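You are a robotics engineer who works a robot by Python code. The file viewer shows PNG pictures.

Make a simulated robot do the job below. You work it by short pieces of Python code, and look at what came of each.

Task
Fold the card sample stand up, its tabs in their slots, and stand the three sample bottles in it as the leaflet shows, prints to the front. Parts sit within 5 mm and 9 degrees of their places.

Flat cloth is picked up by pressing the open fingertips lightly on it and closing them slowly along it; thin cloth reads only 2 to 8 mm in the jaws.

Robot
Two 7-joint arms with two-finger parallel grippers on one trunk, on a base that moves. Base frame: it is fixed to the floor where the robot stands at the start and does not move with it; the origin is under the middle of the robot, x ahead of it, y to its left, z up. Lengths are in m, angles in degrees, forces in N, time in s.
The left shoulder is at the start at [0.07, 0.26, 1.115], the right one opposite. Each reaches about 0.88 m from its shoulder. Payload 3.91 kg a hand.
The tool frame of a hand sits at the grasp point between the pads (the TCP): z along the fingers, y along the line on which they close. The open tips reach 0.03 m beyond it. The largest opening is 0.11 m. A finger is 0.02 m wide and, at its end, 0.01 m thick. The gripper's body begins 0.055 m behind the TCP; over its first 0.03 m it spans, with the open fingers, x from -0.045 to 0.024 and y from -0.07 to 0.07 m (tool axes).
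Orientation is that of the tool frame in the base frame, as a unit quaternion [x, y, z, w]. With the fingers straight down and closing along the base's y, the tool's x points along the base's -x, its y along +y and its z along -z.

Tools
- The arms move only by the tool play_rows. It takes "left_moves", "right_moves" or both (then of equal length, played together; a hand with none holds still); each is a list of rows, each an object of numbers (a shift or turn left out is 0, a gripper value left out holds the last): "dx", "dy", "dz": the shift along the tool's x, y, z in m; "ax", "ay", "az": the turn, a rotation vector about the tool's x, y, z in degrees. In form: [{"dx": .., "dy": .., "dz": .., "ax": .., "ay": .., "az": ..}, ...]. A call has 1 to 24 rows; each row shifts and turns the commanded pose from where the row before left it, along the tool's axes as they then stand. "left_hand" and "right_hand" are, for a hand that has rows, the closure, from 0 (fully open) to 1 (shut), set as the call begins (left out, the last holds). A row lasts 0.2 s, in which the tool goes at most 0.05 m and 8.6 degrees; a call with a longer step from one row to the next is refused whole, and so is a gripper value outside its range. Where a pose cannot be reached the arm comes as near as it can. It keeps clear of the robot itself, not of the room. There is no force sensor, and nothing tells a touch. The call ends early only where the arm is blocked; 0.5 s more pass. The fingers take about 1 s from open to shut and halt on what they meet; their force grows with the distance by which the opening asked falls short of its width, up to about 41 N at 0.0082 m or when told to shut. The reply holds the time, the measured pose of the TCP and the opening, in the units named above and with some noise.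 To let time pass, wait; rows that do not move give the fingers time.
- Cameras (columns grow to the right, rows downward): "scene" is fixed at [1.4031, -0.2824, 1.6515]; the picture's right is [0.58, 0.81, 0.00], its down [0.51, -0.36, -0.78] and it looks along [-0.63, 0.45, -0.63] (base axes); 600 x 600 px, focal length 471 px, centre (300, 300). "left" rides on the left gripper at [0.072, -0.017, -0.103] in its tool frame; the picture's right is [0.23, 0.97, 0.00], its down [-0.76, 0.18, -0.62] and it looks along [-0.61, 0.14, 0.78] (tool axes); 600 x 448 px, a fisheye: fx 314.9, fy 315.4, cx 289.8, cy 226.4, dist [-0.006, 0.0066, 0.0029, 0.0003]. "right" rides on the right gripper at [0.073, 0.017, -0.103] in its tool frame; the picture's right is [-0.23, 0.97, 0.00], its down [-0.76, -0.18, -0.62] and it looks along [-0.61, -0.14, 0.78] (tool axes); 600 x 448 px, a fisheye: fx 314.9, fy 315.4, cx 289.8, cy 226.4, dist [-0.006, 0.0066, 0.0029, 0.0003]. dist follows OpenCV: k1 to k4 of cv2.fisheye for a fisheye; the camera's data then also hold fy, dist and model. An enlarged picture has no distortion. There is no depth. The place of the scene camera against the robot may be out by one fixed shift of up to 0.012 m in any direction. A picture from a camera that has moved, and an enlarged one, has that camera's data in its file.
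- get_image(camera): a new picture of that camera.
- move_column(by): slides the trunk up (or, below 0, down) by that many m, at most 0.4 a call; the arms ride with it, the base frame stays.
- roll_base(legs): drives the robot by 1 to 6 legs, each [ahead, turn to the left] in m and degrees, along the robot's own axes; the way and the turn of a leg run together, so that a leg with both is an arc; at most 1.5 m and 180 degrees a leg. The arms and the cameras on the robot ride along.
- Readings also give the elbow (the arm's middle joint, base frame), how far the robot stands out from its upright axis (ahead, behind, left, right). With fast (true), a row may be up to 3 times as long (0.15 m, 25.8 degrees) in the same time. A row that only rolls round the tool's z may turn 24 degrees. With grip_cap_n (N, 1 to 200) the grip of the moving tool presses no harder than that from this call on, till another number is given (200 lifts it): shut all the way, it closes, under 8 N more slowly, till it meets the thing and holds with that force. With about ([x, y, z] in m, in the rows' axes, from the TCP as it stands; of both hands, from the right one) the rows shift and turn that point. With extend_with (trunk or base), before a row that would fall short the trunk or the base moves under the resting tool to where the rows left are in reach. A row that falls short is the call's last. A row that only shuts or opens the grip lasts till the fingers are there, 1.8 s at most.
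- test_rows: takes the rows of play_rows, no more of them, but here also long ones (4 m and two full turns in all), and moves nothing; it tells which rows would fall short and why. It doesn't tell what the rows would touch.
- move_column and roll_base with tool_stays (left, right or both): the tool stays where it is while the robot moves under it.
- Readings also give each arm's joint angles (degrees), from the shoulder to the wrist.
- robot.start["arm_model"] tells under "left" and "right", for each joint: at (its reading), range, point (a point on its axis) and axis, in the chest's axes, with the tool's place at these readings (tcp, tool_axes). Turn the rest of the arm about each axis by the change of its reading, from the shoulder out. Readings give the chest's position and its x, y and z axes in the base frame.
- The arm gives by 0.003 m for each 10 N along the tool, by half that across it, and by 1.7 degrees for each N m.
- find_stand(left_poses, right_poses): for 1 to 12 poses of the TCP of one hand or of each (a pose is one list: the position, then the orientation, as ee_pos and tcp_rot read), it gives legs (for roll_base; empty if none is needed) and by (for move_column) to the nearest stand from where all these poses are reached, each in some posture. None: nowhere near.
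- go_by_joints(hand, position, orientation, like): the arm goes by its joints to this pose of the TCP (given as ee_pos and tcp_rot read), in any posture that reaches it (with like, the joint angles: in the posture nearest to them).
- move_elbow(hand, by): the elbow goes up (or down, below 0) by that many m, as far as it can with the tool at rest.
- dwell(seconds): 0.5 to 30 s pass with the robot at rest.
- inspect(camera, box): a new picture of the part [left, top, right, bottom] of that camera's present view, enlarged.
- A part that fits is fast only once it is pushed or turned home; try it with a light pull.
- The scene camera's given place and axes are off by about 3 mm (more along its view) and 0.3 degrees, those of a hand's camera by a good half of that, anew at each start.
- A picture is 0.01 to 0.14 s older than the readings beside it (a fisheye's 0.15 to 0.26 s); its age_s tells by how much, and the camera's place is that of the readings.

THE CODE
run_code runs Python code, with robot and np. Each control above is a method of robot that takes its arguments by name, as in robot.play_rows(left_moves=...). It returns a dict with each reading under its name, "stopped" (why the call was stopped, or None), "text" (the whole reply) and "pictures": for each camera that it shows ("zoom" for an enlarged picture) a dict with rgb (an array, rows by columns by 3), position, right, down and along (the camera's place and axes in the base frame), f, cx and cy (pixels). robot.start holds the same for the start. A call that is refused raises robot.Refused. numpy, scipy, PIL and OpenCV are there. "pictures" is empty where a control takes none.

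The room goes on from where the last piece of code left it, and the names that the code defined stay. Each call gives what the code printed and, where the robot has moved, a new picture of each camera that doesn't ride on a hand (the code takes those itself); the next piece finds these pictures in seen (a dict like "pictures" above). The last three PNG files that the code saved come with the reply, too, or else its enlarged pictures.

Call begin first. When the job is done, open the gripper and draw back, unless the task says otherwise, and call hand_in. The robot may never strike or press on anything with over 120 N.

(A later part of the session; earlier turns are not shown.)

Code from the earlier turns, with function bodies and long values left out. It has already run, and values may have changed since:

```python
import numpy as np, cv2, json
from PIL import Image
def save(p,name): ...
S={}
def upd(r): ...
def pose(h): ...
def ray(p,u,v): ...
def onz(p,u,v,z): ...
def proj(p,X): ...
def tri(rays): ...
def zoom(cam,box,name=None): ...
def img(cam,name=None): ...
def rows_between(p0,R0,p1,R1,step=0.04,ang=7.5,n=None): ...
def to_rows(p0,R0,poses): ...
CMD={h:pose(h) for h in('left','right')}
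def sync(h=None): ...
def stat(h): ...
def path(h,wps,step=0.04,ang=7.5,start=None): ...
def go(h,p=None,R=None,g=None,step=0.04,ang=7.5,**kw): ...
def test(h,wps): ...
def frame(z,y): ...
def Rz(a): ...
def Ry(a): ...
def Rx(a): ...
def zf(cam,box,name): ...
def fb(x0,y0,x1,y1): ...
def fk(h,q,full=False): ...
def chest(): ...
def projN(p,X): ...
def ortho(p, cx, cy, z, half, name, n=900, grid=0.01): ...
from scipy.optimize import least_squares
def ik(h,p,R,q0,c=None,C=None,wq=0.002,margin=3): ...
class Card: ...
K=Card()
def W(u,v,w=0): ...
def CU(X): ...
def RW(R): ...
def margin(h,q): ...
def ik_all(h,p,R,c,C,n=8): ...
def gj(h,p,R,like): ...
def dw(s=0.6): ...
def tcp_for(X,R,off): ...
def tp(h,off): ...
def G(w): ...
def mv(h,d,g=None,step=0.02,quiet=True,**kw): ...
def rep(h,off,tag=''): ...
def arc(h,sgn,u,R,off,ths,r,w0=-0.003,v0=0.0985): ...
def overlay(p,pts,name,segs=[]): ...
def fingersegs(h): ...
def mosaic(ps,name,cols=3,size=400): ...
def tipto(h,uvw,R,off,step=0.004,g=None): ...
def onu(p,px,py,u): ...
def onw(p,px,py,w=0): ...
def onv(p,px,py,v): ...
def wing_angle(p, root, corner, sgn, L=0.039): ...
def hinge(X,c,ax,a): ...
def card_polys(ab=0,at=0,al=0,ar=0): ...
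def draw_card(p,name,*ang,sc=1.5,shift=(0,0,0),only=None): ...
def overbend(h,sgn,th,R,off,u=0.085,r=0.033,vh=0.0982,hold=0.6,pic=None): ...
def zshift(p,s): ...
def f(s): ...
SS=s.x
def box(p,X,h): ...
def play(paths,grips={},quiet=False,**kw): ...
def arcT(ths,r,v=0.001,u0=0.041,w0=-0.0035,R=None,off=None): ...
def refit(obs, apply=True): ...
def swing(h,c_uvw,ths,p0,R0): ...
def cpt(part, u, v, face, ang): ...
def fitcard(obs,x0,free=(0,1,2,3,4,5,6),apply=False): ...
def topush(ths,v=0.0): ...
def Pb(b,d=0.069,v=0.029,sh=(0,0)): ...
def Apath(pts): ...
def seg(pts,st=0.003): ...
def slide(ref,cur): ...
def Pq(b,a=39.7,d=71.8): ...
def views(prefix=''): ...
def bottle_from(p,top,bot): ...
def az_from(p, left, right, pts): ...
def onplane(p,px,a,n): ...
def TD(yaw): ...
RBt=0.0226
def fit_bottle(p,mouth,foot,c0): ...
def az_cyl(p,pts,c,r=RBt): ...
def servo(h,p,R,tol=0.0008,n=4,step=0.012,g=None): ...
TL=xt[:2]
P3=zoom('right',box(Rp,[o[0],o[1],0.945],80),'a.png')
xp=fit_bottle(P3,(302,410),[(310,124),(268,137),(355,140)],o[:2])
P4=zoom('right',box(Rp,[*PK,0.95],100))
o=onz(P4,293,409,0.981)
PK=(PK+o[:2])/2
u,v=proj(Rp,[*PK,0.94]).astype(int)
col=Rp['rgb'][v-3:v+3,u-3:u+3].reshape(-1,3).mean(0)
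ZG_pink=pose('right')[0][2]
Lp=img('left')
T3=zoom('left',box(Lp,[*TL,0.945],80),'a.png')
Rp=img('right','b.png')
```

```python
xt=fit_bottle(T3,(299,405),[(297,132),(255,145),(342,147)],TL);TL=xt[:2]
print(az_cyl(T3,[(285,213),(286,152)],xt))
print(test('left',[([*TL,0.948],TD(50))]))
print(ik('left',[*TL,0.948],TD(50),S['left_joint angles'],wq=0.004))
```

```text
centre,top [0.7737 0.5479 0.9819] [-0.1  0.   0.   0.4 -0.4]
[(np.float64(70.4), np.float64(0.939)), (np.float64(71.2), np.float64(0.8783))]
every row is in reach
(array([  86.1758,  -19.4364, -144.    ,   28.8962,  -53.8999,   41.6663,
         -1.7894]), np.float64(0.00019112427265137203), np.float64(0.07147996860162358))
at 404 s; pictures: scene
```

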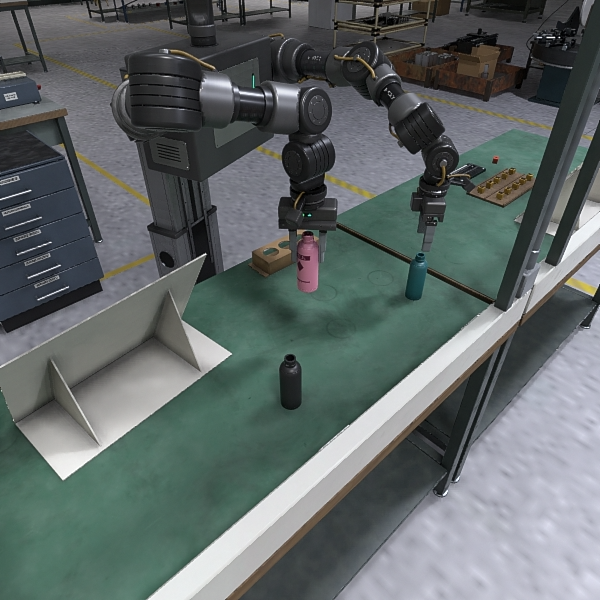

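```python
r=upd(robot.roll_base(legs=[[0,-12]],tool_stays='both'));print(r['stopped'],S['robot x, y, heading']);dw(0.8);stat('left');stat('right');sync()
servo('left',[*TL,1.025],TD(50),n=1);dw(0.8)
Lp=img('left');T3=zoom('left',box(Lp,[*TL,0.95],100));overlay(T3,[[*TL,0.982]],'a.png',fingersegs('left'))
```

```text
None [0.1963, 0.2457, 14.0]
left p [0.7748 0.5456 1.0512] err mm [ 0.6573 -1.5345  1.2   ] rot err [ 0.  -0.4  0.2] w 0.0747 j [104.3, 7.1, -128.4, 68.7, -59.9, 25.8, 9.8] t 407.1
right p [0.7593 0.2    1.126 ] err mm [-0.7  0.   1. ] rot err [-0.3 -0.   0. ] w 0.0437 j [113.2, 21.9, -115.7, 100.4, -70.0, 18.1, 41.0] t 407.1
left at [0.7731 0.5471 1.0245] off mm [-0.6 -0.8 -0.5] rot [-0.36 -0.04  0.16] j [100.5, 7.6, -126.0, 66.6, -61.1, 23.0, 7.7]
at 410 s; pictures: scene, a.png
```

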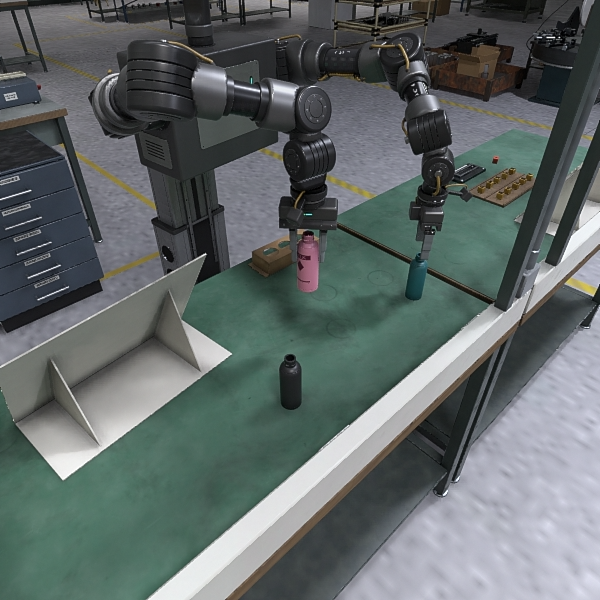

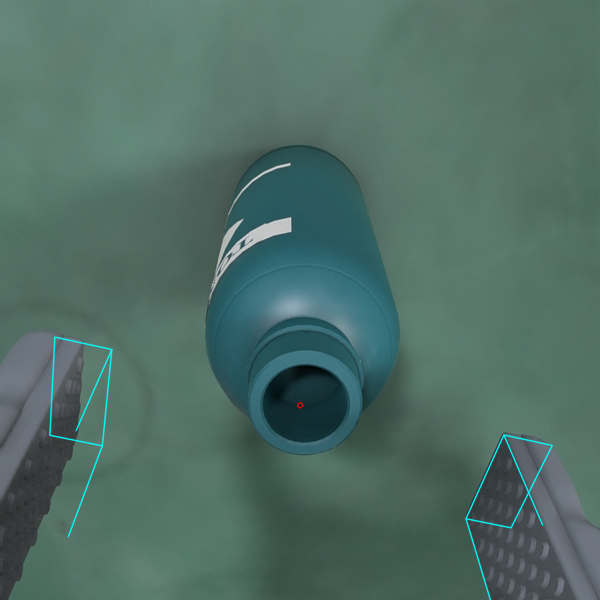

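```python
tgt=np.r_[TL,0.948]+TD(50).apply([0,0.0025,0])
servo('left',tgt,TD(50),step=0.008,n=2);dw(0.5)
Lp=img('left','a.png')
u,v=proj(Lp,[*TL,0.94]).astype(int);col=Lp['rgb'][v-3:v+3,u-3:u+3].reshape(-1,3).mean(0);print(col)
if col[2]>col[1]*0.98:
    go('left',None,None,1.0,grip_cap_n=22);dw(1.0);stat('left')
    img('left','b.png')
```

```text
left at [0.7744 0.5462 0.9485] off mm [-1.2 -0.1  0.5] rot [ 0.05 -0.1  -0.31] j [91.7, 5.6, -126.2, 59.8, -58.5, 18.4, 4.5]
[167.5556 201.0556 217.8889]
left p [0.7749 0.5461 0.9484] err mm [ 0.5399  2.1426 -0.44  ] rot err [0.  0.1 0. ] w 0.0434 j [91.6, 5.4, -126.3, 59.3, -58.6, 18.8, 4.2] t 415.9
left p [0.7749 0.5461 0.9484] err mm [ 0.5399  2.1426 -0.44  ] rot err [0.  0.1 0. ] w 0.0434 j [91.6, 5.4, -126.3, 59.2, -58.6, 18.9, 4.2] t 416.9
at 417 s; pictures: scene, a.png, b.png
```

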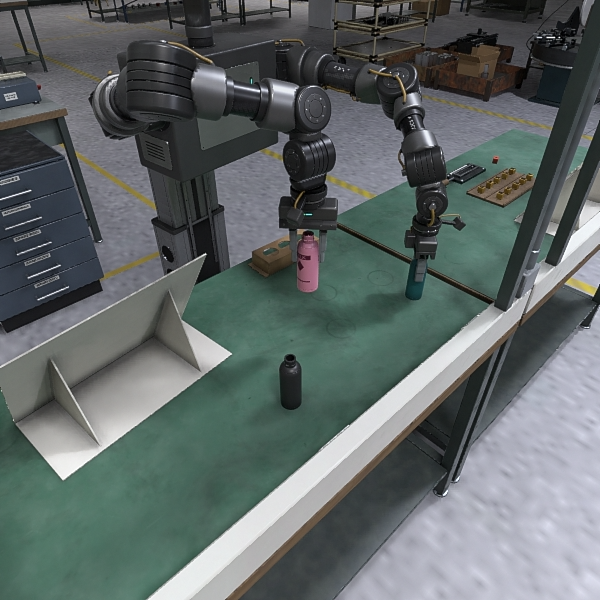

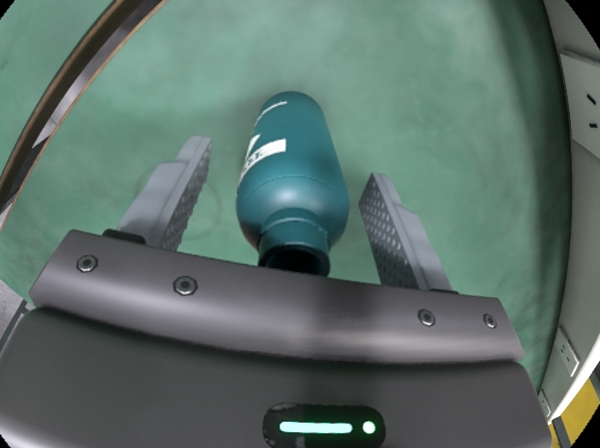

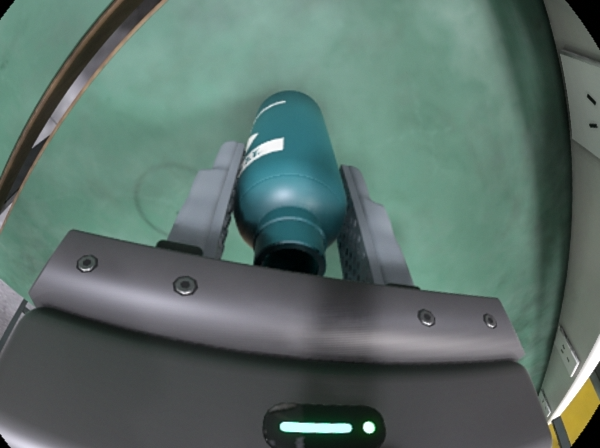

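```python
ZG_teal=pose('left')[0][2]
go('left',CMD['left'][0]+[0,0,0.15],None,step=0.012)
go('left',[0.72,0.62,1.10],TD(80),step=0.02)
go('right',[0.72,0.27,1.11],TD(-60),step=0.02)
r=upd(robot.roll_base(legs=[[-0.23,0]]));print(r['stopped'],S['robot x, y, heading']);dw(0.8);sync()
c0,C0=chest()
for dh in (0,-8):
    C=Rz(dh).as_matrix()@C0
    print(dh,ik('right',W(-.0405,-.058,.10),TD(-131.4),S['right_joint angles'],c0,C,wq=0.004),ik('left',W(-.0405,.058,.10),TD(105),S['left_joint angles'],c0,C,wq=0.004))
img('left','a.png');img('right','b.png')
```

```text
left p [0.772  0.5461 1.098 ] err mm [-2.3601  2.1426 -0.84  ] rot err [0.1 0.  0.1] w 0.0434 j [106.5, 8.4, -120.6, 67.2, -70.0, 25.7, 4.5] t 419.9
left p [0.7182 0.6235 1.0978] err mm [-1.8  3.5 -2.2] rot err [-0.1  0.1  0. ] w 0.0434 j [107.9, 23.3, -117.9, 82.6, -71.6, 18.9, 34.1] t 421.4
right p [0.7193 0.2692 1.1082] err mm [-0.7 -0.8 -1.8] rot err [ 0.3 -0.   0.2] w 0.0437 j [108.6, 13.8, -109.6, 100.7, -71.7, 15.1, 70.1] t 423.5
None [-0.0344, 0.1855, 14.2]
0 (array([  90.1817,   -4.3397, -113.8765,   88.2521,  -66.1214,    0.882 ,
        148.3644]), np.float64(1.0844880762496208e-05), np.float64(0.00833071778698227)) (array([  93.2011,   14.1982, -118.9241,  100.472 ,  -61.7443,   -1.8479,
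         85.7838]), np.float64(1.7348784529957583e-06), np.float64(0.0035628928685270066))
-8 (array([  88.8477,  -13.9961, -112.7948,   77.402 ,  -67.7405,    3.6887,
        139.975 ]), np.float64(1.607989825618989e-05), np.float64(0.01114115191117232)) (array([  93.3357,   24.6768, -119.5759,  109.2229,  -62.253 ,   -6.0412,
         91.0287]), np.float64(3.717921199231277e-06), np.float64(0.0032863230461942327))
at 427 s; pictures: scene, a.png, b.png
```

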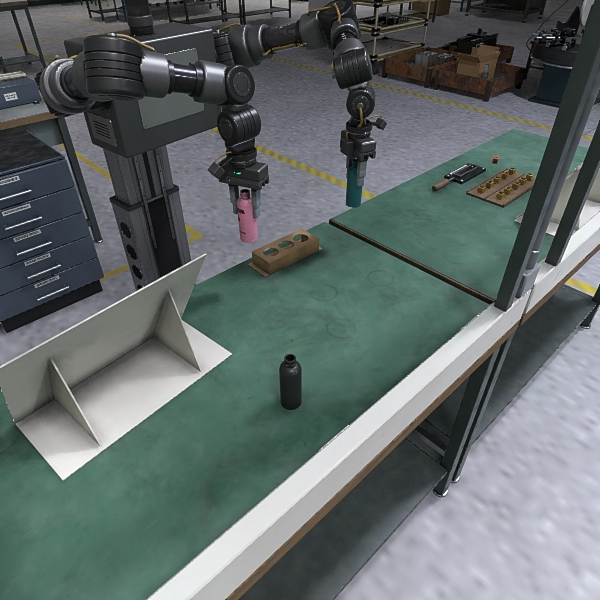

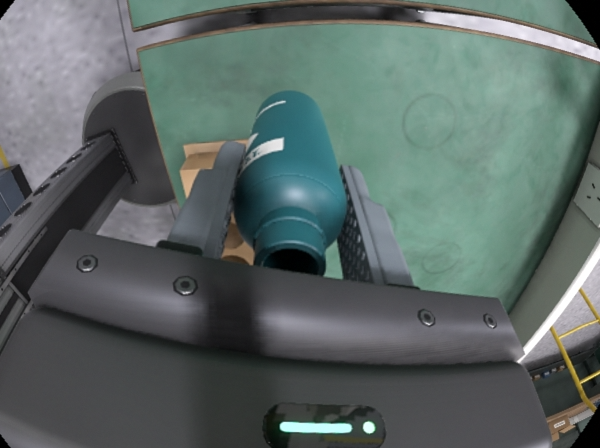

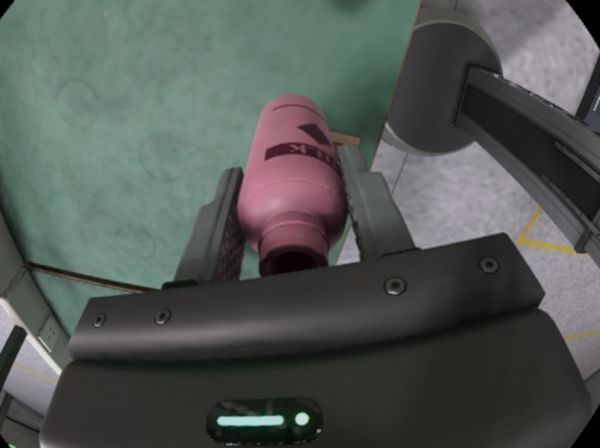

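```python
HP=ZG_pink-0.85;HT=ZG_teal-0.85;print(HP,HT,K.psi)
Zp=zoom('right',[220,80,370,230]);pp,Rr=pose('right')
print('print in tool', [(round(a-(-60),1),z) for a,z in az_cyl(Zp,[(300,300)],pp[:2])])
yawP=22+(K.psi+180+21.2-360)
go('left',W(0.0,0.26,0.25),TD(105),step=0.02,quiet=True)
go('right',W(-.0405,-.058,0.24),TD(yawP),step=0.02,ang=6)
servo('right',W(-.0405,-.058,0.041+0.022+HP),TD(yawP),n=2);dw(0.8)
Zp=zoom('right',[170,10,420,260],'a.png');Zs=zshift(zoom('scene',[240,195,330,285],'b.png'),SS);img('left','c.png')
```

```text
0.09970000000000001 0.09840000000000004 5.382388728382563
print in tool [(np.float64(-22.4), np.float64(1.0987))]
right p [0.4207 0.3112 1.0932] err mm [-0.2531 -0.2913  0.2   ] rot err [-0.1 -0.   0.4] w 0.0437 j [107.5, -2.5, -108.1, 96.6, -69.5, 15.3, 154.2] t 431.2
right at [0.421  0.3104 1.0166] off mm [ 0.  -1.1  0.9] rot [ 0.29 -0.37  0.45] j [99.8, -3.6, -113.2, 94.6, -65.4, 7.5, 153.0]
at 435 s; pictures: scene, a.png, b.png, c.png
```

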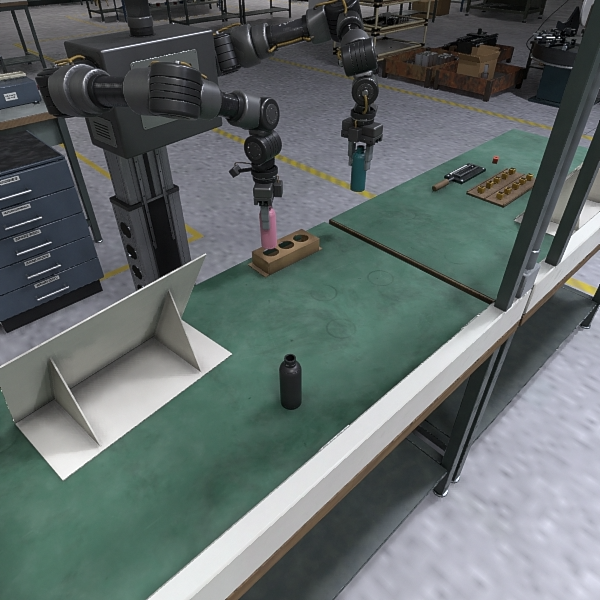

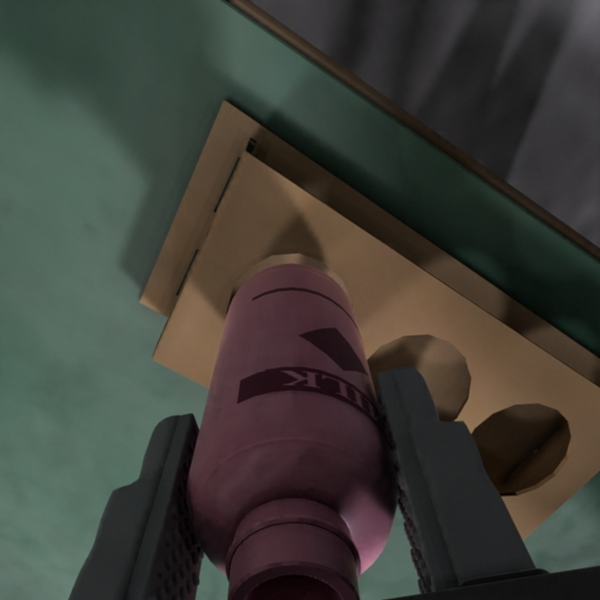

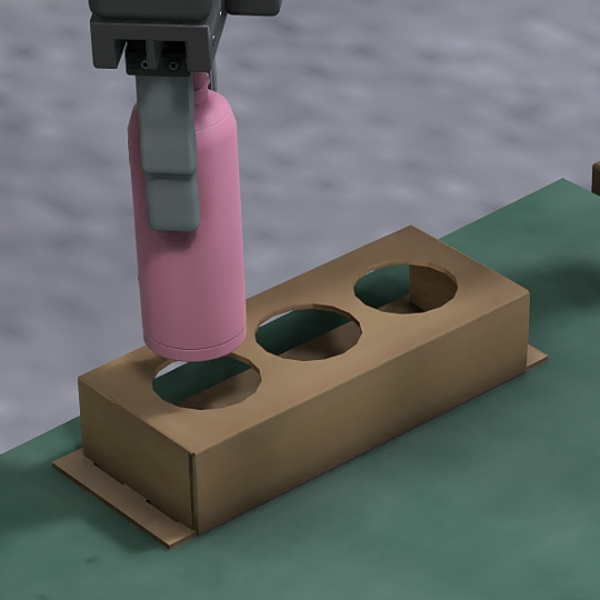

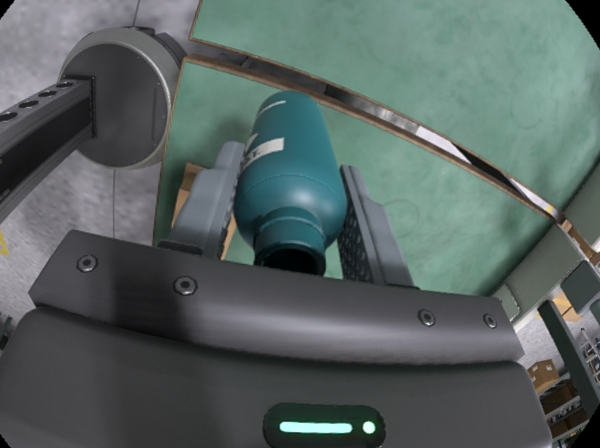

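```python
obs=[(Zp,(224,99),('b',-.085,-.113,0)),(Zp,(139,300),('b',0,-.113,0)),(Zp,(245,151),('t',.123,-.0985,1)),(Zp,(152,358),('t',.042,-.0985,1))]
x=fitcard(obs,[90,90,90,90],free=(0,1,2))
obs2=[(Zs,(78,378),('t',.123,-.0985,1)),(Zs,(195,455),('t',.042,-.0985,1)),(Zs,(411,225),('t',.123,.0985,1)),(Zs,(529,291),('t',.042,.0985,1)),(Zs,(52,462),('b',-.085,-.113,0)),(Zs,(168,546),('b',0,-.113,0)),(Zs,(548,357),('b',0,.113,0))]
x2=fitcard(obs2,[90,90,90,90],free=(0,1,2))
mv('right',[0,0,-0.015],step=0.004);dw(0.8)
Rp=img('right');Zp=zoom('right',[250,65,340,155],'a.png');Zs=zshift(zoom('scene',[255,232,285,262],'b.png'),SS)
print(CU(pose('right')[0]))
```

```text
du dv dpsi back top left right [ 0.4  3.9  0.1 90.  90.  90.  90. ] res [[-0.7, 0.3], [-1.8, 3.7], [2.6, -2.2], [-0.9, -0.2]]
du dv dpsi back top left right [ 3.8 -0.1  0.7 90.  90.  90.  90. ] res [[0.3, -2.0], [-2.1, -1.7], [-0.7, 0.4], [-1.3, 1.4], [1.1, 1.0], [2.8, 0.2], [-0.2, 1.5]]
[-0.0415 -0.0583  0.1472]
at 437 s; pictures: scene, a.png, b.png
```

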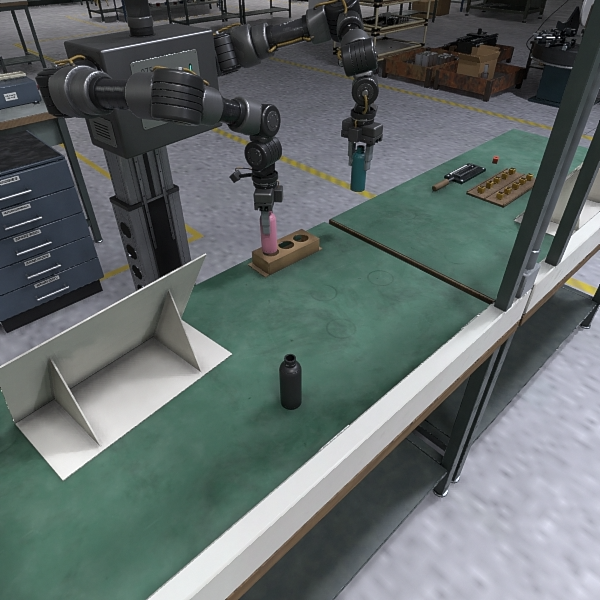

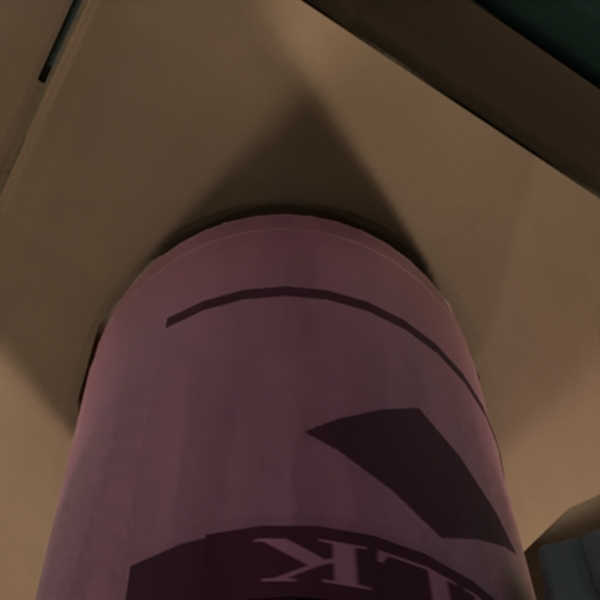

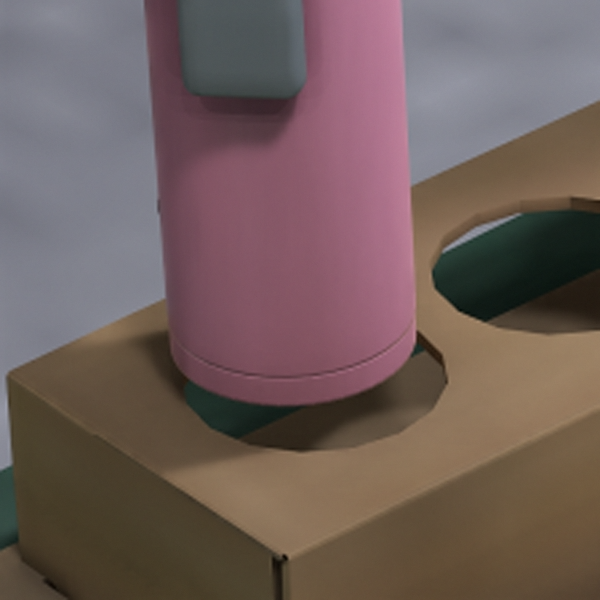

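```python
def nudge(h,d,tol=0.0005,n=4):
    p,R=pose(h);tgt=p+np.array(d)
    for i in range(n):
        e=tgt-pose(h)[0]
        if np.linalg.norm(e)<tol: break
        go(h,CMD[h][0]+(e if i==0 else 0.6*e),None,step=0.002,quiet=True);dw(0.5)
    print('left over mm',((tgt-pose(h)[0])*1000).round(1),'uvw',CU(pose(h)[0]))
def bright(p,name,g=0.55):
    Image.fromarray((255*(p['rgb']/255.)**g).astype('u1')).save(name)
nudge('right',[0.0024,0.0027,-0.002])
Zp=zoom('right',[245,60,345,160]);bright(Zp,'a.png');Zs=zshift(zoom('scene',[255,232,285,262],'b.png'),SS)
```

```text
left over mm [-0.1 -0.6  0.1] uvw [-0.0387 -0.0552  0.1451]
at 442 s; pictures: scene, a.png, b.png
```

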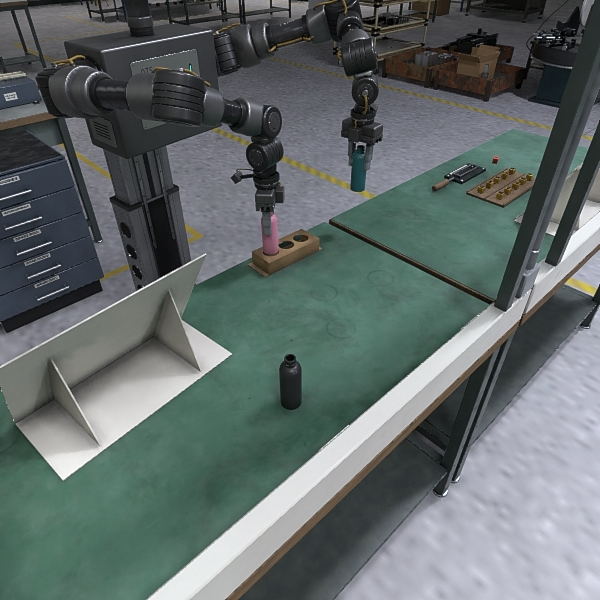

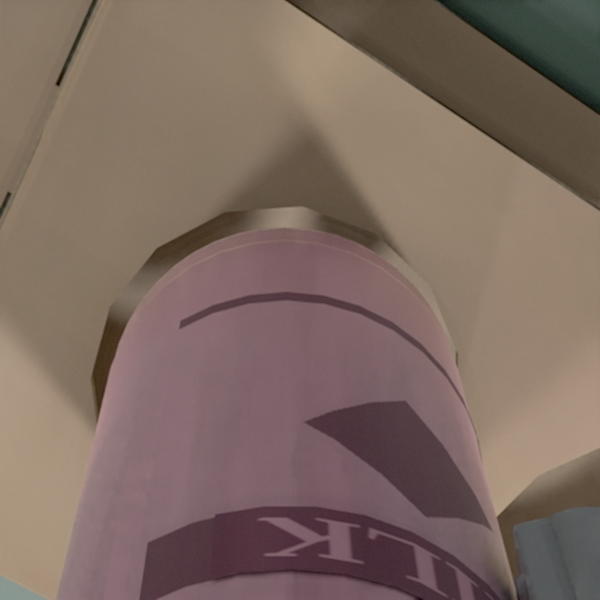

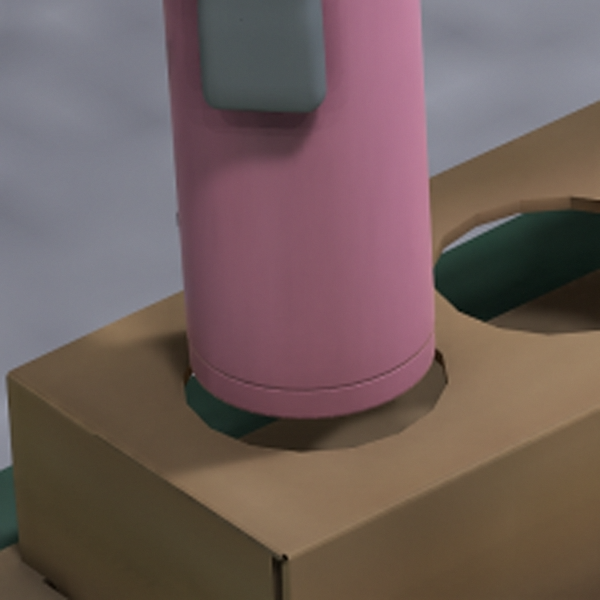

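```python
def circ(p,pts,w,r=None):
    X=np.array([onw(p,*q,w)[:2] for q in pts])
    if r is None:
        s=least_squares(lambda x:np.linalg.norm(X-x[:2],axis=1)-x[2],[*X.mean(0),0.023]);return s.x*1000
    best=None
    for a in range(0,360,90):
        s=least_squares(lambda x:np.linalg.norm(X-x,axis=1)-r,X.mean(0)+0.015*np.array([np.cos(np.radians(a)),np.sin(np.radians(a))]))
        if best is None or s.cost<best.cost: best=s
    return best.x*1000,(best.fun*1000).round(1)
hole=[(92,376),(110,305),(157,247),(224,212),(302,206),(376,233),(432,286),(459,355)]
foot=[(140,300),(180,261),(230,235),(290,228),(350,238),(400,268),(435,312)]
wf=CU(pose('right')[0])[2]-HP
print('hole',circ(Zp,hole,.0415),circ(Zp,hole,.0415,.0246));print('foot',wf,circ(Zp,foot,wf+.001),circ(Zp,foot,wf+.001,RBt))
print('scene hole',circ(Zs,[(186,402),(210,428),(257,447),(318,452),(378,441),(425,417),(448,384)],.0415,.0246),'foot',circ(Zs,[(192,372),(225,403),(300,418),(375,408),(425,378)],wf+.0005,RBt))
```

```text
hole [-39.0034 -55.2517  24.1593] (array([-38.5321, -54.937 ]), array([-0.4, -0. ,  0.1,  0.1,  0.1, -0. , -0. , -0.3]))
foot 0.045399999999999996 [-39.7761 -54.6524  22.5103] (array([-39.6826, -54.602 ]), array([ 0. , -0. ,  0. , -0.1,  0.1,  0.1, -0.1]))
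scene hole (array([-37.4322, -58.1333]), array([-0.1,  0.1,  0.1,  0. , -0.2, -0. ,  0.2])) foot (array([-39.3127, -56.9966]), array([ 0.1,  0.3, -0.4, -0. ,  0.3]))
at 442 s; pictures: none, as the robot has not moved
```

```python
nudge('right',Rz(K.psi).apply([0.001,-0.0006,-0.001]),tol=0.0006)
for i in range(5):
    mv('right',[0,0,-0.002],step=0.001);rep('right',[0,0,HP])
dw(0.5);Zp=zoom('right',[245,60,345,160]);bright(Zp,'a.png');Zs=zshift(zoom('scene',[245,222,295,272],'b.png'),SS)
```

```text
left over mm [-1.1 -0.7  1.8] uvw [-0.0365 -0.0553  0.1423]
 right meas [-36.4 -55.2  41.9] cmd [-36.2 -55.5  40.7] rot [-0.1 -0.3  0.3] w 0.0437
 right meas [-36.6 -55.7  39. ] cmd [-36.2 -55.5  38.7] rot [-0.1 -0.2  0.5] w 0.0437
 right meas [-35.9 -54.8  38.2] cmd [-36.2 -55.5  36.7] rot [ 0.  -0.3  0.4] w 0.0437
 right meas [-37.  -54.6  33.8] cmd [-36.2 -55.5  34.7] rot [ 0.  -0.2  0.4] w 0.0437
 right meas [-35.5 -54.2  33.3] cmd [-36.2 -55.5  32.7] rot [ 0.2 -0.2  0.4] w 0.0437
at 451 s; pictures: scene, a.png, b.png
```

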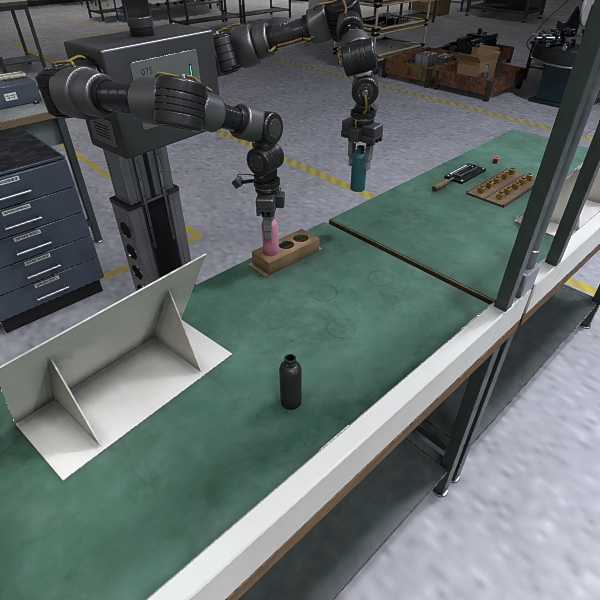

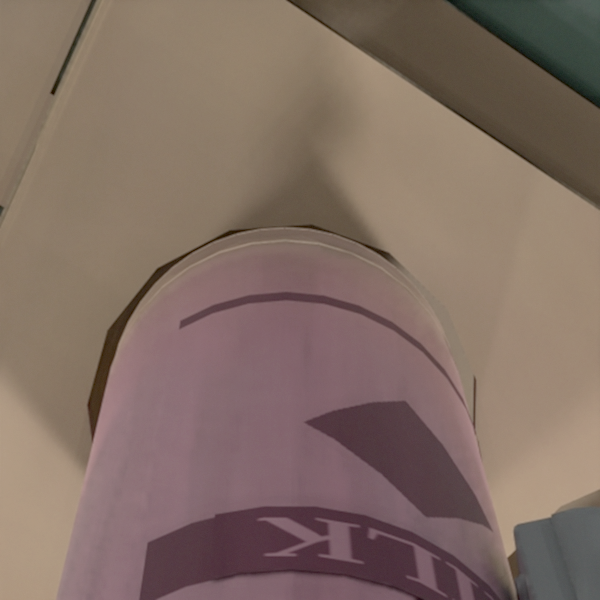

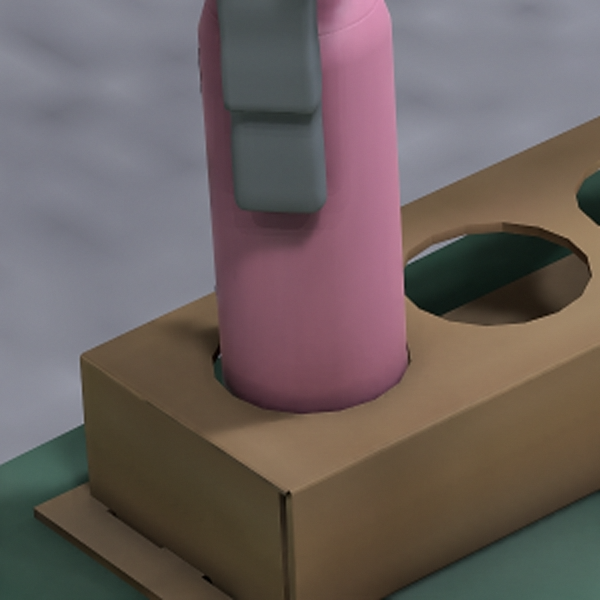

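```python
cc,_=circ(Zp,foot,CU(pose('right')[0])[2]-HP+.001,RBt);cw=W(cc[0]/1000,cc[1]/1000)
print(cc,az_cyl(Zp,[(407,401),(304,421),(491,528)],cw),'front',K.psi+180-360)
mv('right',[-0.0006,0,-0.029],step=0.003);rep('right',[0,0,HP])
for i in range(4):
    mv('right',[0,0,-0.0015],step=0.001);rep('right',[0,0,HP])
dw(0.5);zoom('scene',[235,200,335,300],'b.png')
```

```text
[-38.4977 -54.8044] [(np.float64(-174.7), np.float64(0.9352)), (np.float64(-147.5), np.float64(0.9485)), (np.float64(160.0), np.float64(0.9489))] front -174.61761127161745
 right meas [-36.4 -56.    4.5] cmd [-36.8 -55.5   3.7] rot [ 0.  -0.3  0.4] w 0.0437
 right meas [-38.  -56.5   2.1] cmd [-36.8 -55.5   2.2] rot [ 0.  -0.3  0.4] w 0.0437
 right meas [-37.  -56.3   0.6] cmd [-36.8 -55.5   0.7] rot [-0.1 -0.3  0.4] w 0.0437
 right meas [-36.7 -56.5   0. ] cmd [-36.8 -55.5  -0.8] rot [-0.1 -0.3  0.4] w 0.0437
 right meas [-37.9 -54.9  -1.2] cmd [-36.8 -55.5  -2.3] rot [ 0.  -0.2  0.4] w 0.0437
at 456 s; pictures: scene, b.png
```

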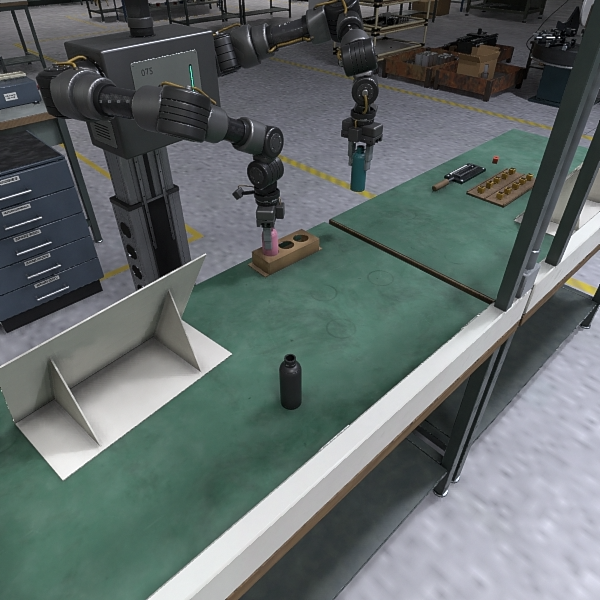

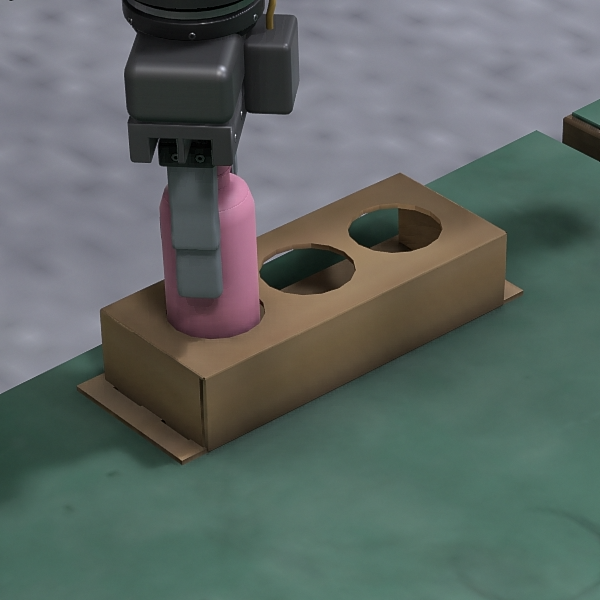

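```python
mv('right',[0,0,-0.0012],step=0.001);rep('right',[0,0,HP])
mv('right',[0,0,0.0015],step=0.001)
go('right',None,None,G(0.062),quiet=True);dw(0.8)
mv('right',[0,0,0.11],step=0.008);dw(0.5)
img('right','c.png')
go('right',W(-0.03,-0.24,0.26),TD(-60),step=0.025,ang=7,quiet=True)
yawT=50+(K.psi+180-130.4);print(yawT)
go('left',W(-.038,.061,0.24),TD(yawT),step=0.02)
servo('left',W(-.038,.061,0.041+0.009+HT),TD(yawT),n=2,step=0.008);dw(0.8)
Zt=zoom('left',[235,55,345,165]);bright(Zt,'a.png',0.7);Zs=zshift(zoom('scene',[285,218,315,248],'b.png'),SS)
```

```text
right meas [-37.8 -55.   -1.2] cmd [-36.8 -55.5  -3.5] rot [-0.1 -0.2  0.4] w 0.0437
104.98238872838255
left p [0.4118 0.4307 1.0934] err mm [-0.4796  0.4989  0.4   ] rot err [-0.2  0.1 -0. ] w 0.0434 j [109.6, 16.9, -112.7, 108.1, -68.3, 12.8, 90.6] t 468.0
left at [0.4121 0.4304 1.0015] off mm [-0.2  0.2  0.1] rot [-0.25  0.05 -0.03] j [99.2, 15.2, -117.7, 103.8, -63.4, 2.9, 87.8]
at 472 s; pictures: scene, c.png, a.png, b.png
```

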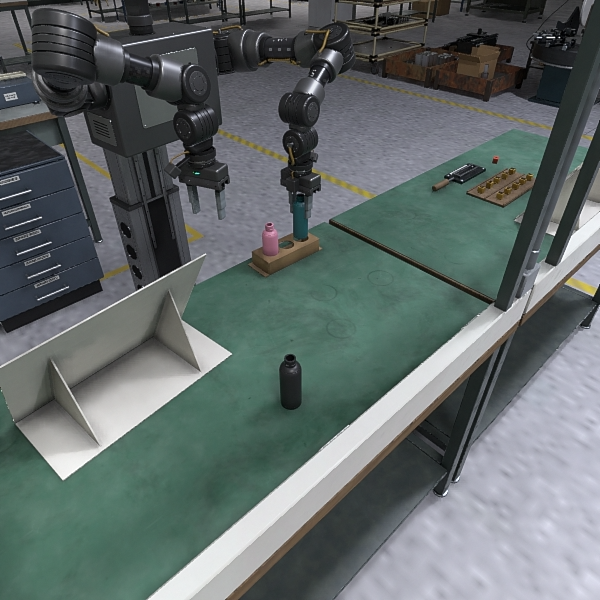

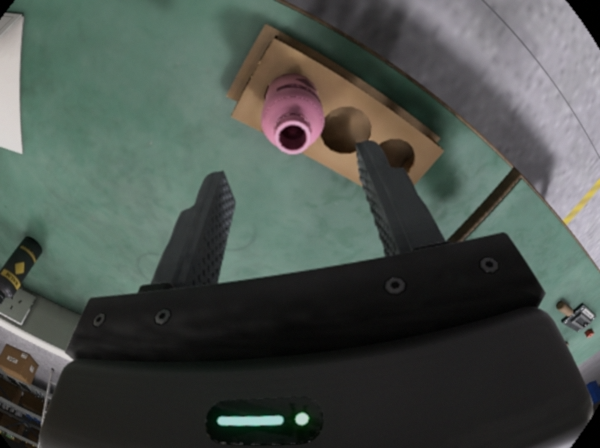

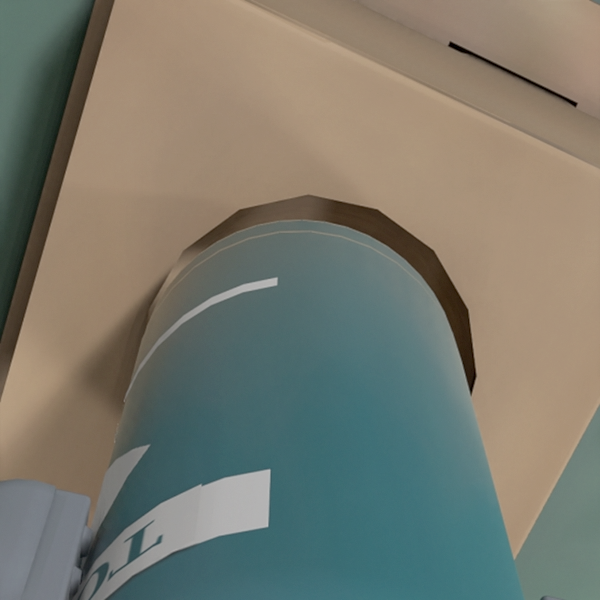

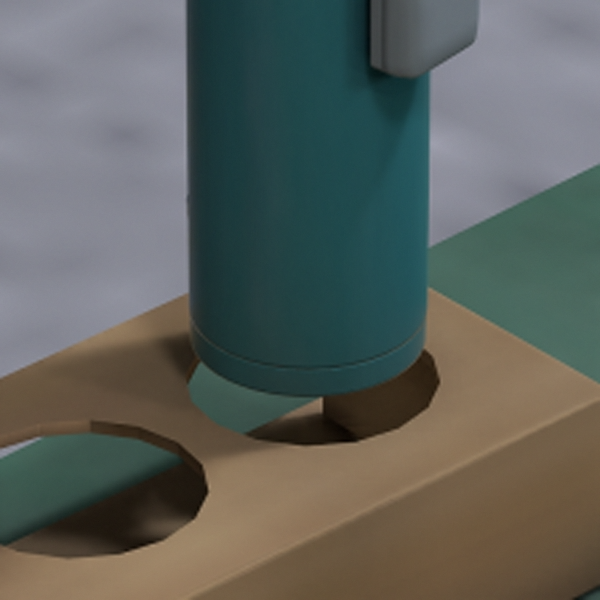

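```python
holeT=[(183,251),(238,210),(308,195),(378,209),(434,250),(469,310),(477,378),(142,311)]
footT=[(165,283),(200,250),(250,226),(300,219),(355,227),(400,254),(435,295)]
wf=CU(pose('left')[0])[2]-HT
print('hole',circ(Zt,holeT[:-1],.0415),circ(Zt,holeT[:-1],.0415,.0242));print('foot',wf,circ(Zt,footT,wf+.001),circ(Zt,footT,wf+.001,RBt))
print('scene hole',circ(Zs,[(186,391),(207,419),(250,439),(305,446),(365,440),(411,420),(440,385)],.0415,.0242),'foot',circ(Zs,[(195,353),(235,385),(305,397),(375,387),(420,355)],wf+.0005,RBt))
cc,_=circ(Zt,footT,wf+.001,RBt)
print(az_cyl(Zt,[(270,470),(269,527),(277,282),(150,445)],W(cc[0]/1000,cc[1]/1000)))
```

```text
hole [-38.416   61.913   24.7122] (array([-38.4191,  62.5576]), array([ 0.3,  0.1, -0.1, -0.1, -0.1,  0.1,  0.3]))
foot 0.0504 [-40.3713  62.2861  23.0428] (array([-40.5557,  62.7737]), array([ 0.2, -0. , -0.2, -0.2,  0.2,  0.1,  0. ]))
scene hole (array([-38.8976,  59.4538]), array([ 0.1,  0.3,  0.2, -0.2, -0.1, -0.2,  0.6])) foot (array([-39.8647,  59.4849]), array([-0.1,  0.2, -0.2,  0.1, -0. ]))
[(np.float64(123.4), np.float64(0.9868)), (np.float64(123.0), np.float64(0.9982)), (np.float64(123.7), np.float64(0.9323)), (np.float64(157.1), np.float64(0.9688))]
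at 472 s; pictures: none, as the robot has not moved
```

```python
p_before=pose('left')[0]
go('left',None,Rz(2)*CMD['left'][1],quiet=True)
nudge('left',p_before+Rz(K.psi).apply([0.0017,-0.0001,-0.004])-pose('left')[0],tol=0.0006)
for i in range(6):
    mv('left',[0,0,-0.002],step=0.001);rep('left',[0,0,HT])
dw(0.5);Zt=zoom('left',[235,55,345,165]);bright(Zt,'a.png',0.7);Zs=zshift(zoom('scene',[275,208,325,258],'b.png'),SS)
```

```text
left over mm [ 0.   0.3 -0.5] uvw [-0.0365  0.0609  0.1453]
 left meas [-36.6  60.8  43.7] cmd [-36.1  61.4  43.7] rot [-0.1  0.2 -0.1] w 0.0434
 left meas [-37.6  61.3  41.8] cmd [-36.1  61.4  41.7] rot [-0.1  0.2 -0.1] w 0.0434
 left meas [-36.9  61.3  40.5] cmd [-36.1  61.4  39.7] rot [-0.1  0.2 -0.1] w 0.0434
 left meas [-37.   62.1  38.7] cmd [-36.1  61.4  37.7] rot [-0.1  0.2 -0.1] w 0.0434
 left meas [-37.3  62.1  36.5] cmd [-36.1  61.4  35.7] rot [-0.1  0.2 -0.1] w 0.0434
 left meas [-37.2  60.   34.8] cmd [-36.1  61.4  33.7] rot [-0.1  0.2 -0.1] w 0.0434
at 482 s; pictures: scene, a.png, b.png
```

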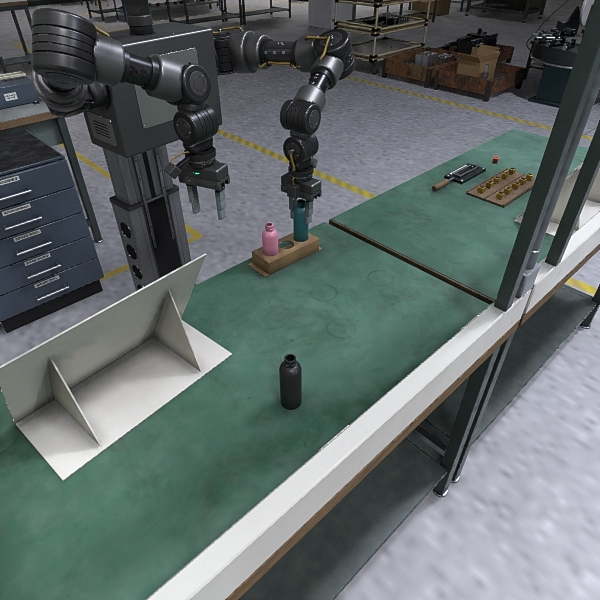

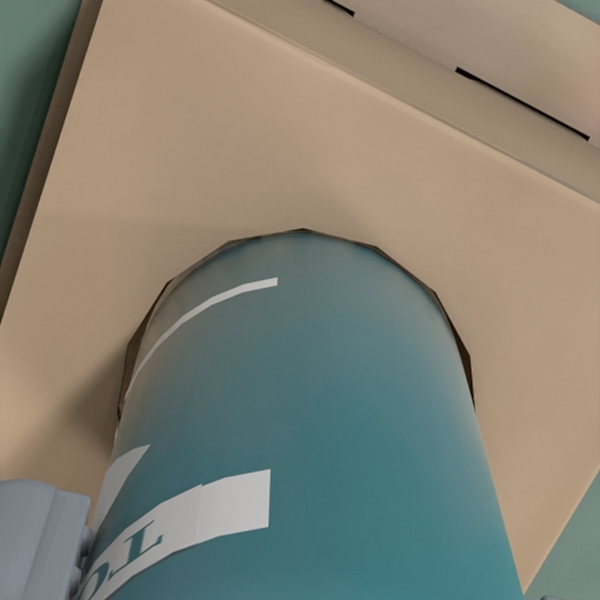

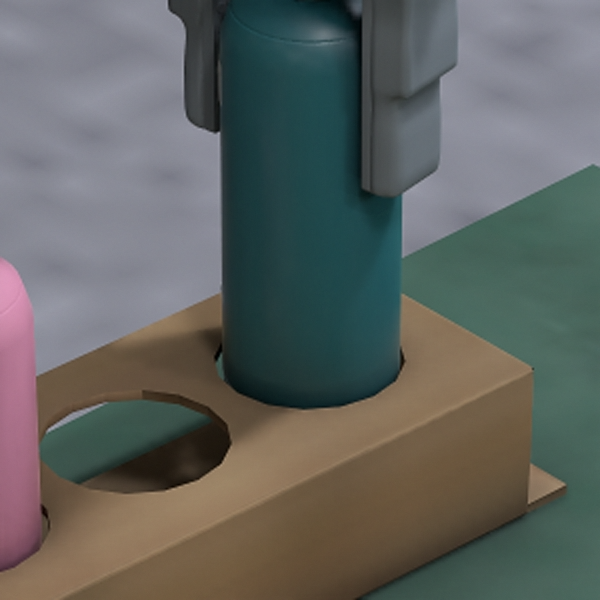

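```python
mv('left',[-0.0005,-0.0005,-0.030],step=0.003);rep('left',[0,0,HT])
for i in range(5):
    mv('left',[0,0,-0.0013],step=0.001);rep('left',[0,0,HT])
mv('left',[0,0,0.0012],step=0.001)
go('left',None,None,G(0.064),quiet=True);dw(0.8)
mv('left',[0,0,0.12],step=0.008);dw(0.6)
img('left','a.png');zoom('scene',[230,190,340,300],'b.png')
```

```text
left meas [-37.1  62.7   4.5] cmd [-36.6  60.9   3.7] rot [-0.   0.2 -0.1] w 0.0434
 left meas [-37.8  61.3   2.6] cmd [-36.6  60.9   2.4] rot [-0.1  0.2 -0.1] w 0.0434
 left meas [-38.1  61.1   1.2] cmd [-36.6  60.9   1.1] rot [-0.1  0.2 -0.1] w 0.0434
 left meas [-37.7  62.1   0. ] cmd [-36.6  60.9  -0.2] rot [-0.1  0.2 -0.1] w 0.0434
 left meas [-37.4  62.1  -0.1] cmd [-36.6  60.9  -1.5] rot [ 0.1  0.1 -0.1] w 0.0434
 left meas [-36.9  61.    0.7] cmd [-36.6  60.9  -2.8] rot [ 0.1  0.1 -0.1] w 0.0434
at 494 s; pictures: scene, a.png, b.png
```

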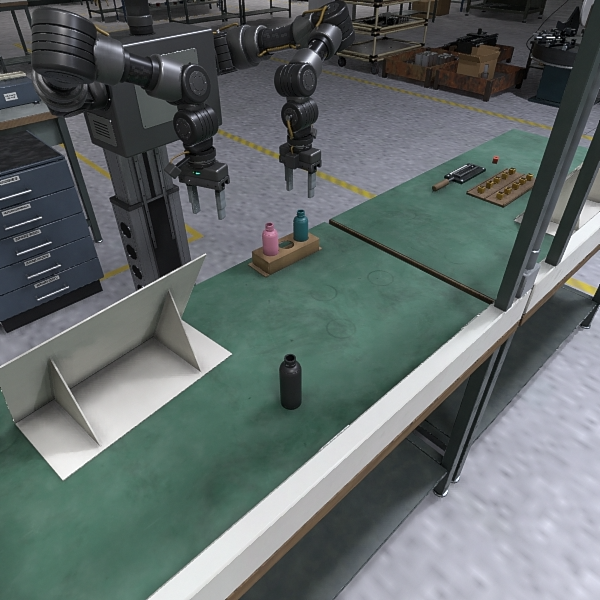

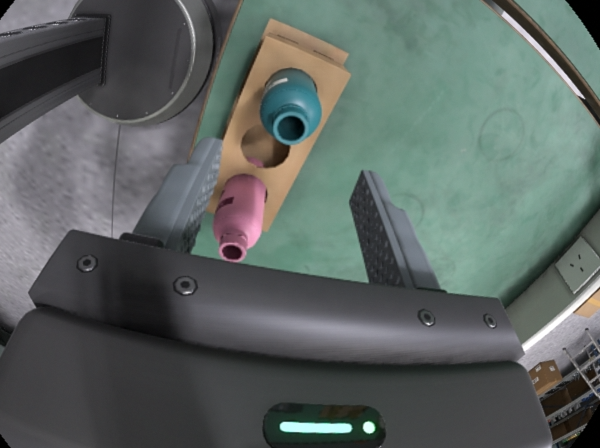

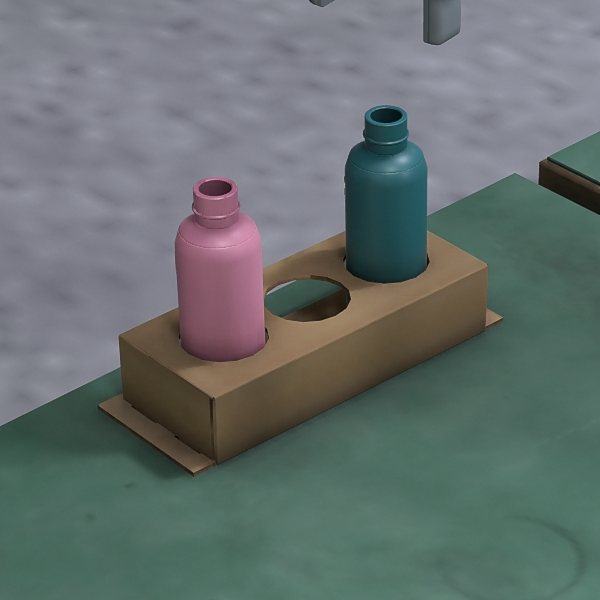

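```python
go('left',W(-0.02,0.25,0.28),TD(40),step=0.025,quiet=True)
go('right',W(0.0,-0.13,0.31),TD(-100),G(0.075),step=0.025,quiet=True)
r=upd(robot.roll_base(legs=[[0.21,0]]));print(r['stopped'],S['robot x, y, heading']);dw(0.6);sync()
BK=np.array([0.879,0.067]);yawB=-161.5
wR_=[([0.84,0.16,1.14],TD(yawB)),([*BK,1.05],TD(yawB))]
print(test('right',wR_+[([*BK,0.948],TD(yawB))]))
```

```text
None [0.1725, 0.2368, 13.7]
every row is in reach
at 501 s; pictures: scene
```

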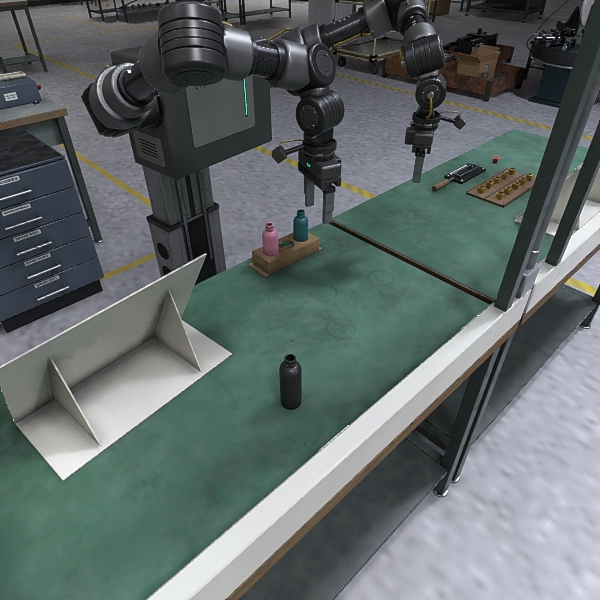

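```python
play({'right':path('right',wR_,0.022)});dw(1.0);print(S['right_elbow'])
Rp=img('right','b.png');B3=zoom('right',box(Rp,[*BK,0.945],80));bright(B3,'a.png',0.6)
```

```text
right p [0.8792 0.0661 1.0496] err mm [ 0.2 -0.9 -0.4] rot err [-0.   0.1  0.3] w 0.0748 j [102.5, 25.1, -126.4, 63.4, -66.7, 23.8, 124.8] t 505.2
[0.678, -0.0478, 1.3824]
at 506 s; pictures: scene, b.png, a.png
```

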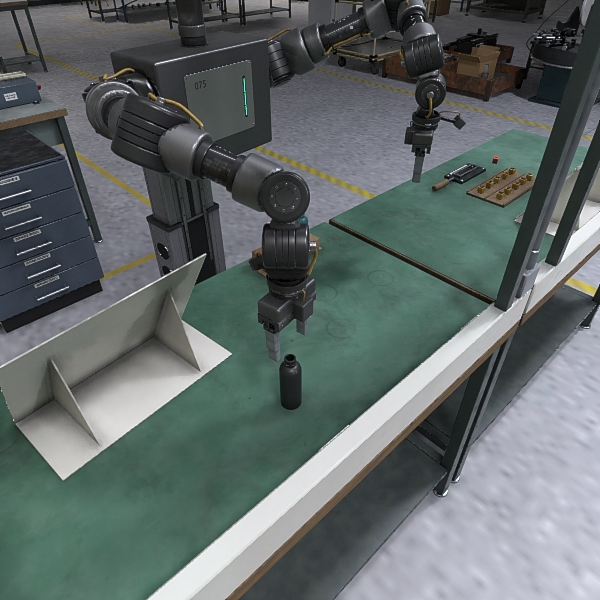

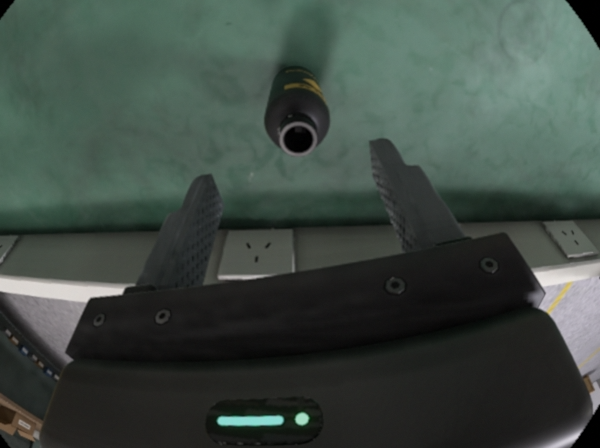

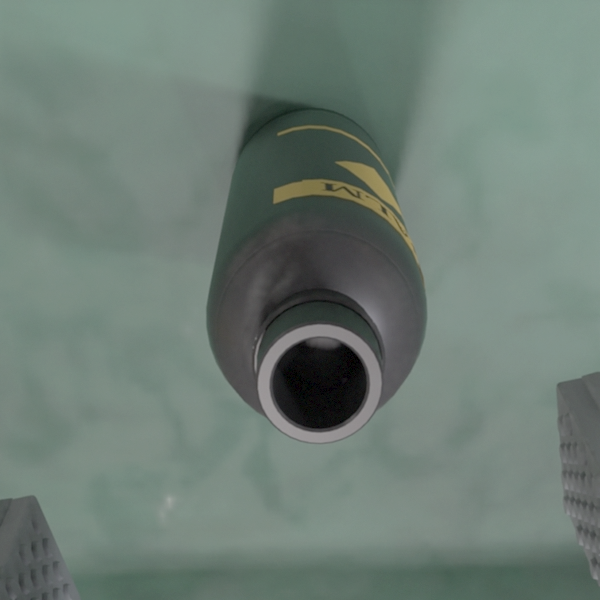

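```python
xb=fit_bottle(B3,(320,383),[(312,108),(270,119),(355,122)],BK);BK=xb[:2]
print(az_cyl(B3,[(373,167),(336,163),(274,196),(278,134)],xb))
servo('right',[*BK,1.022],TD(yawB),n=1);dw(0.8)
Rp=img('right');B4=zoom('right',box(Rp,[*BK,0.95],100));overlay(B4,[[*BK,0.981]],'a.png',fingersegs('right'))
```

```text
centre,top [0.8743 0.0698 0.9808] [-0.1  0.  -0.1  0.3 -0.1]
[(np.float64(148.1), np.float64(0.8988)), (np.float64(174.1), np.float64(0.9149)), (np.float64(-152.1), np.float64(0.9377)), (np.float64(-152.4), np.float64(0.8778))]
right at [0.876  0.0707 1.023 ] off mm [1.7 0.9 1. ] rot [ 0.09  0.13 -0.44] j [99.5, 25.2, -125.3, 63.7, -65.1, 21.2, 126.3]
at 508 s; pictures: scene, a.png
```

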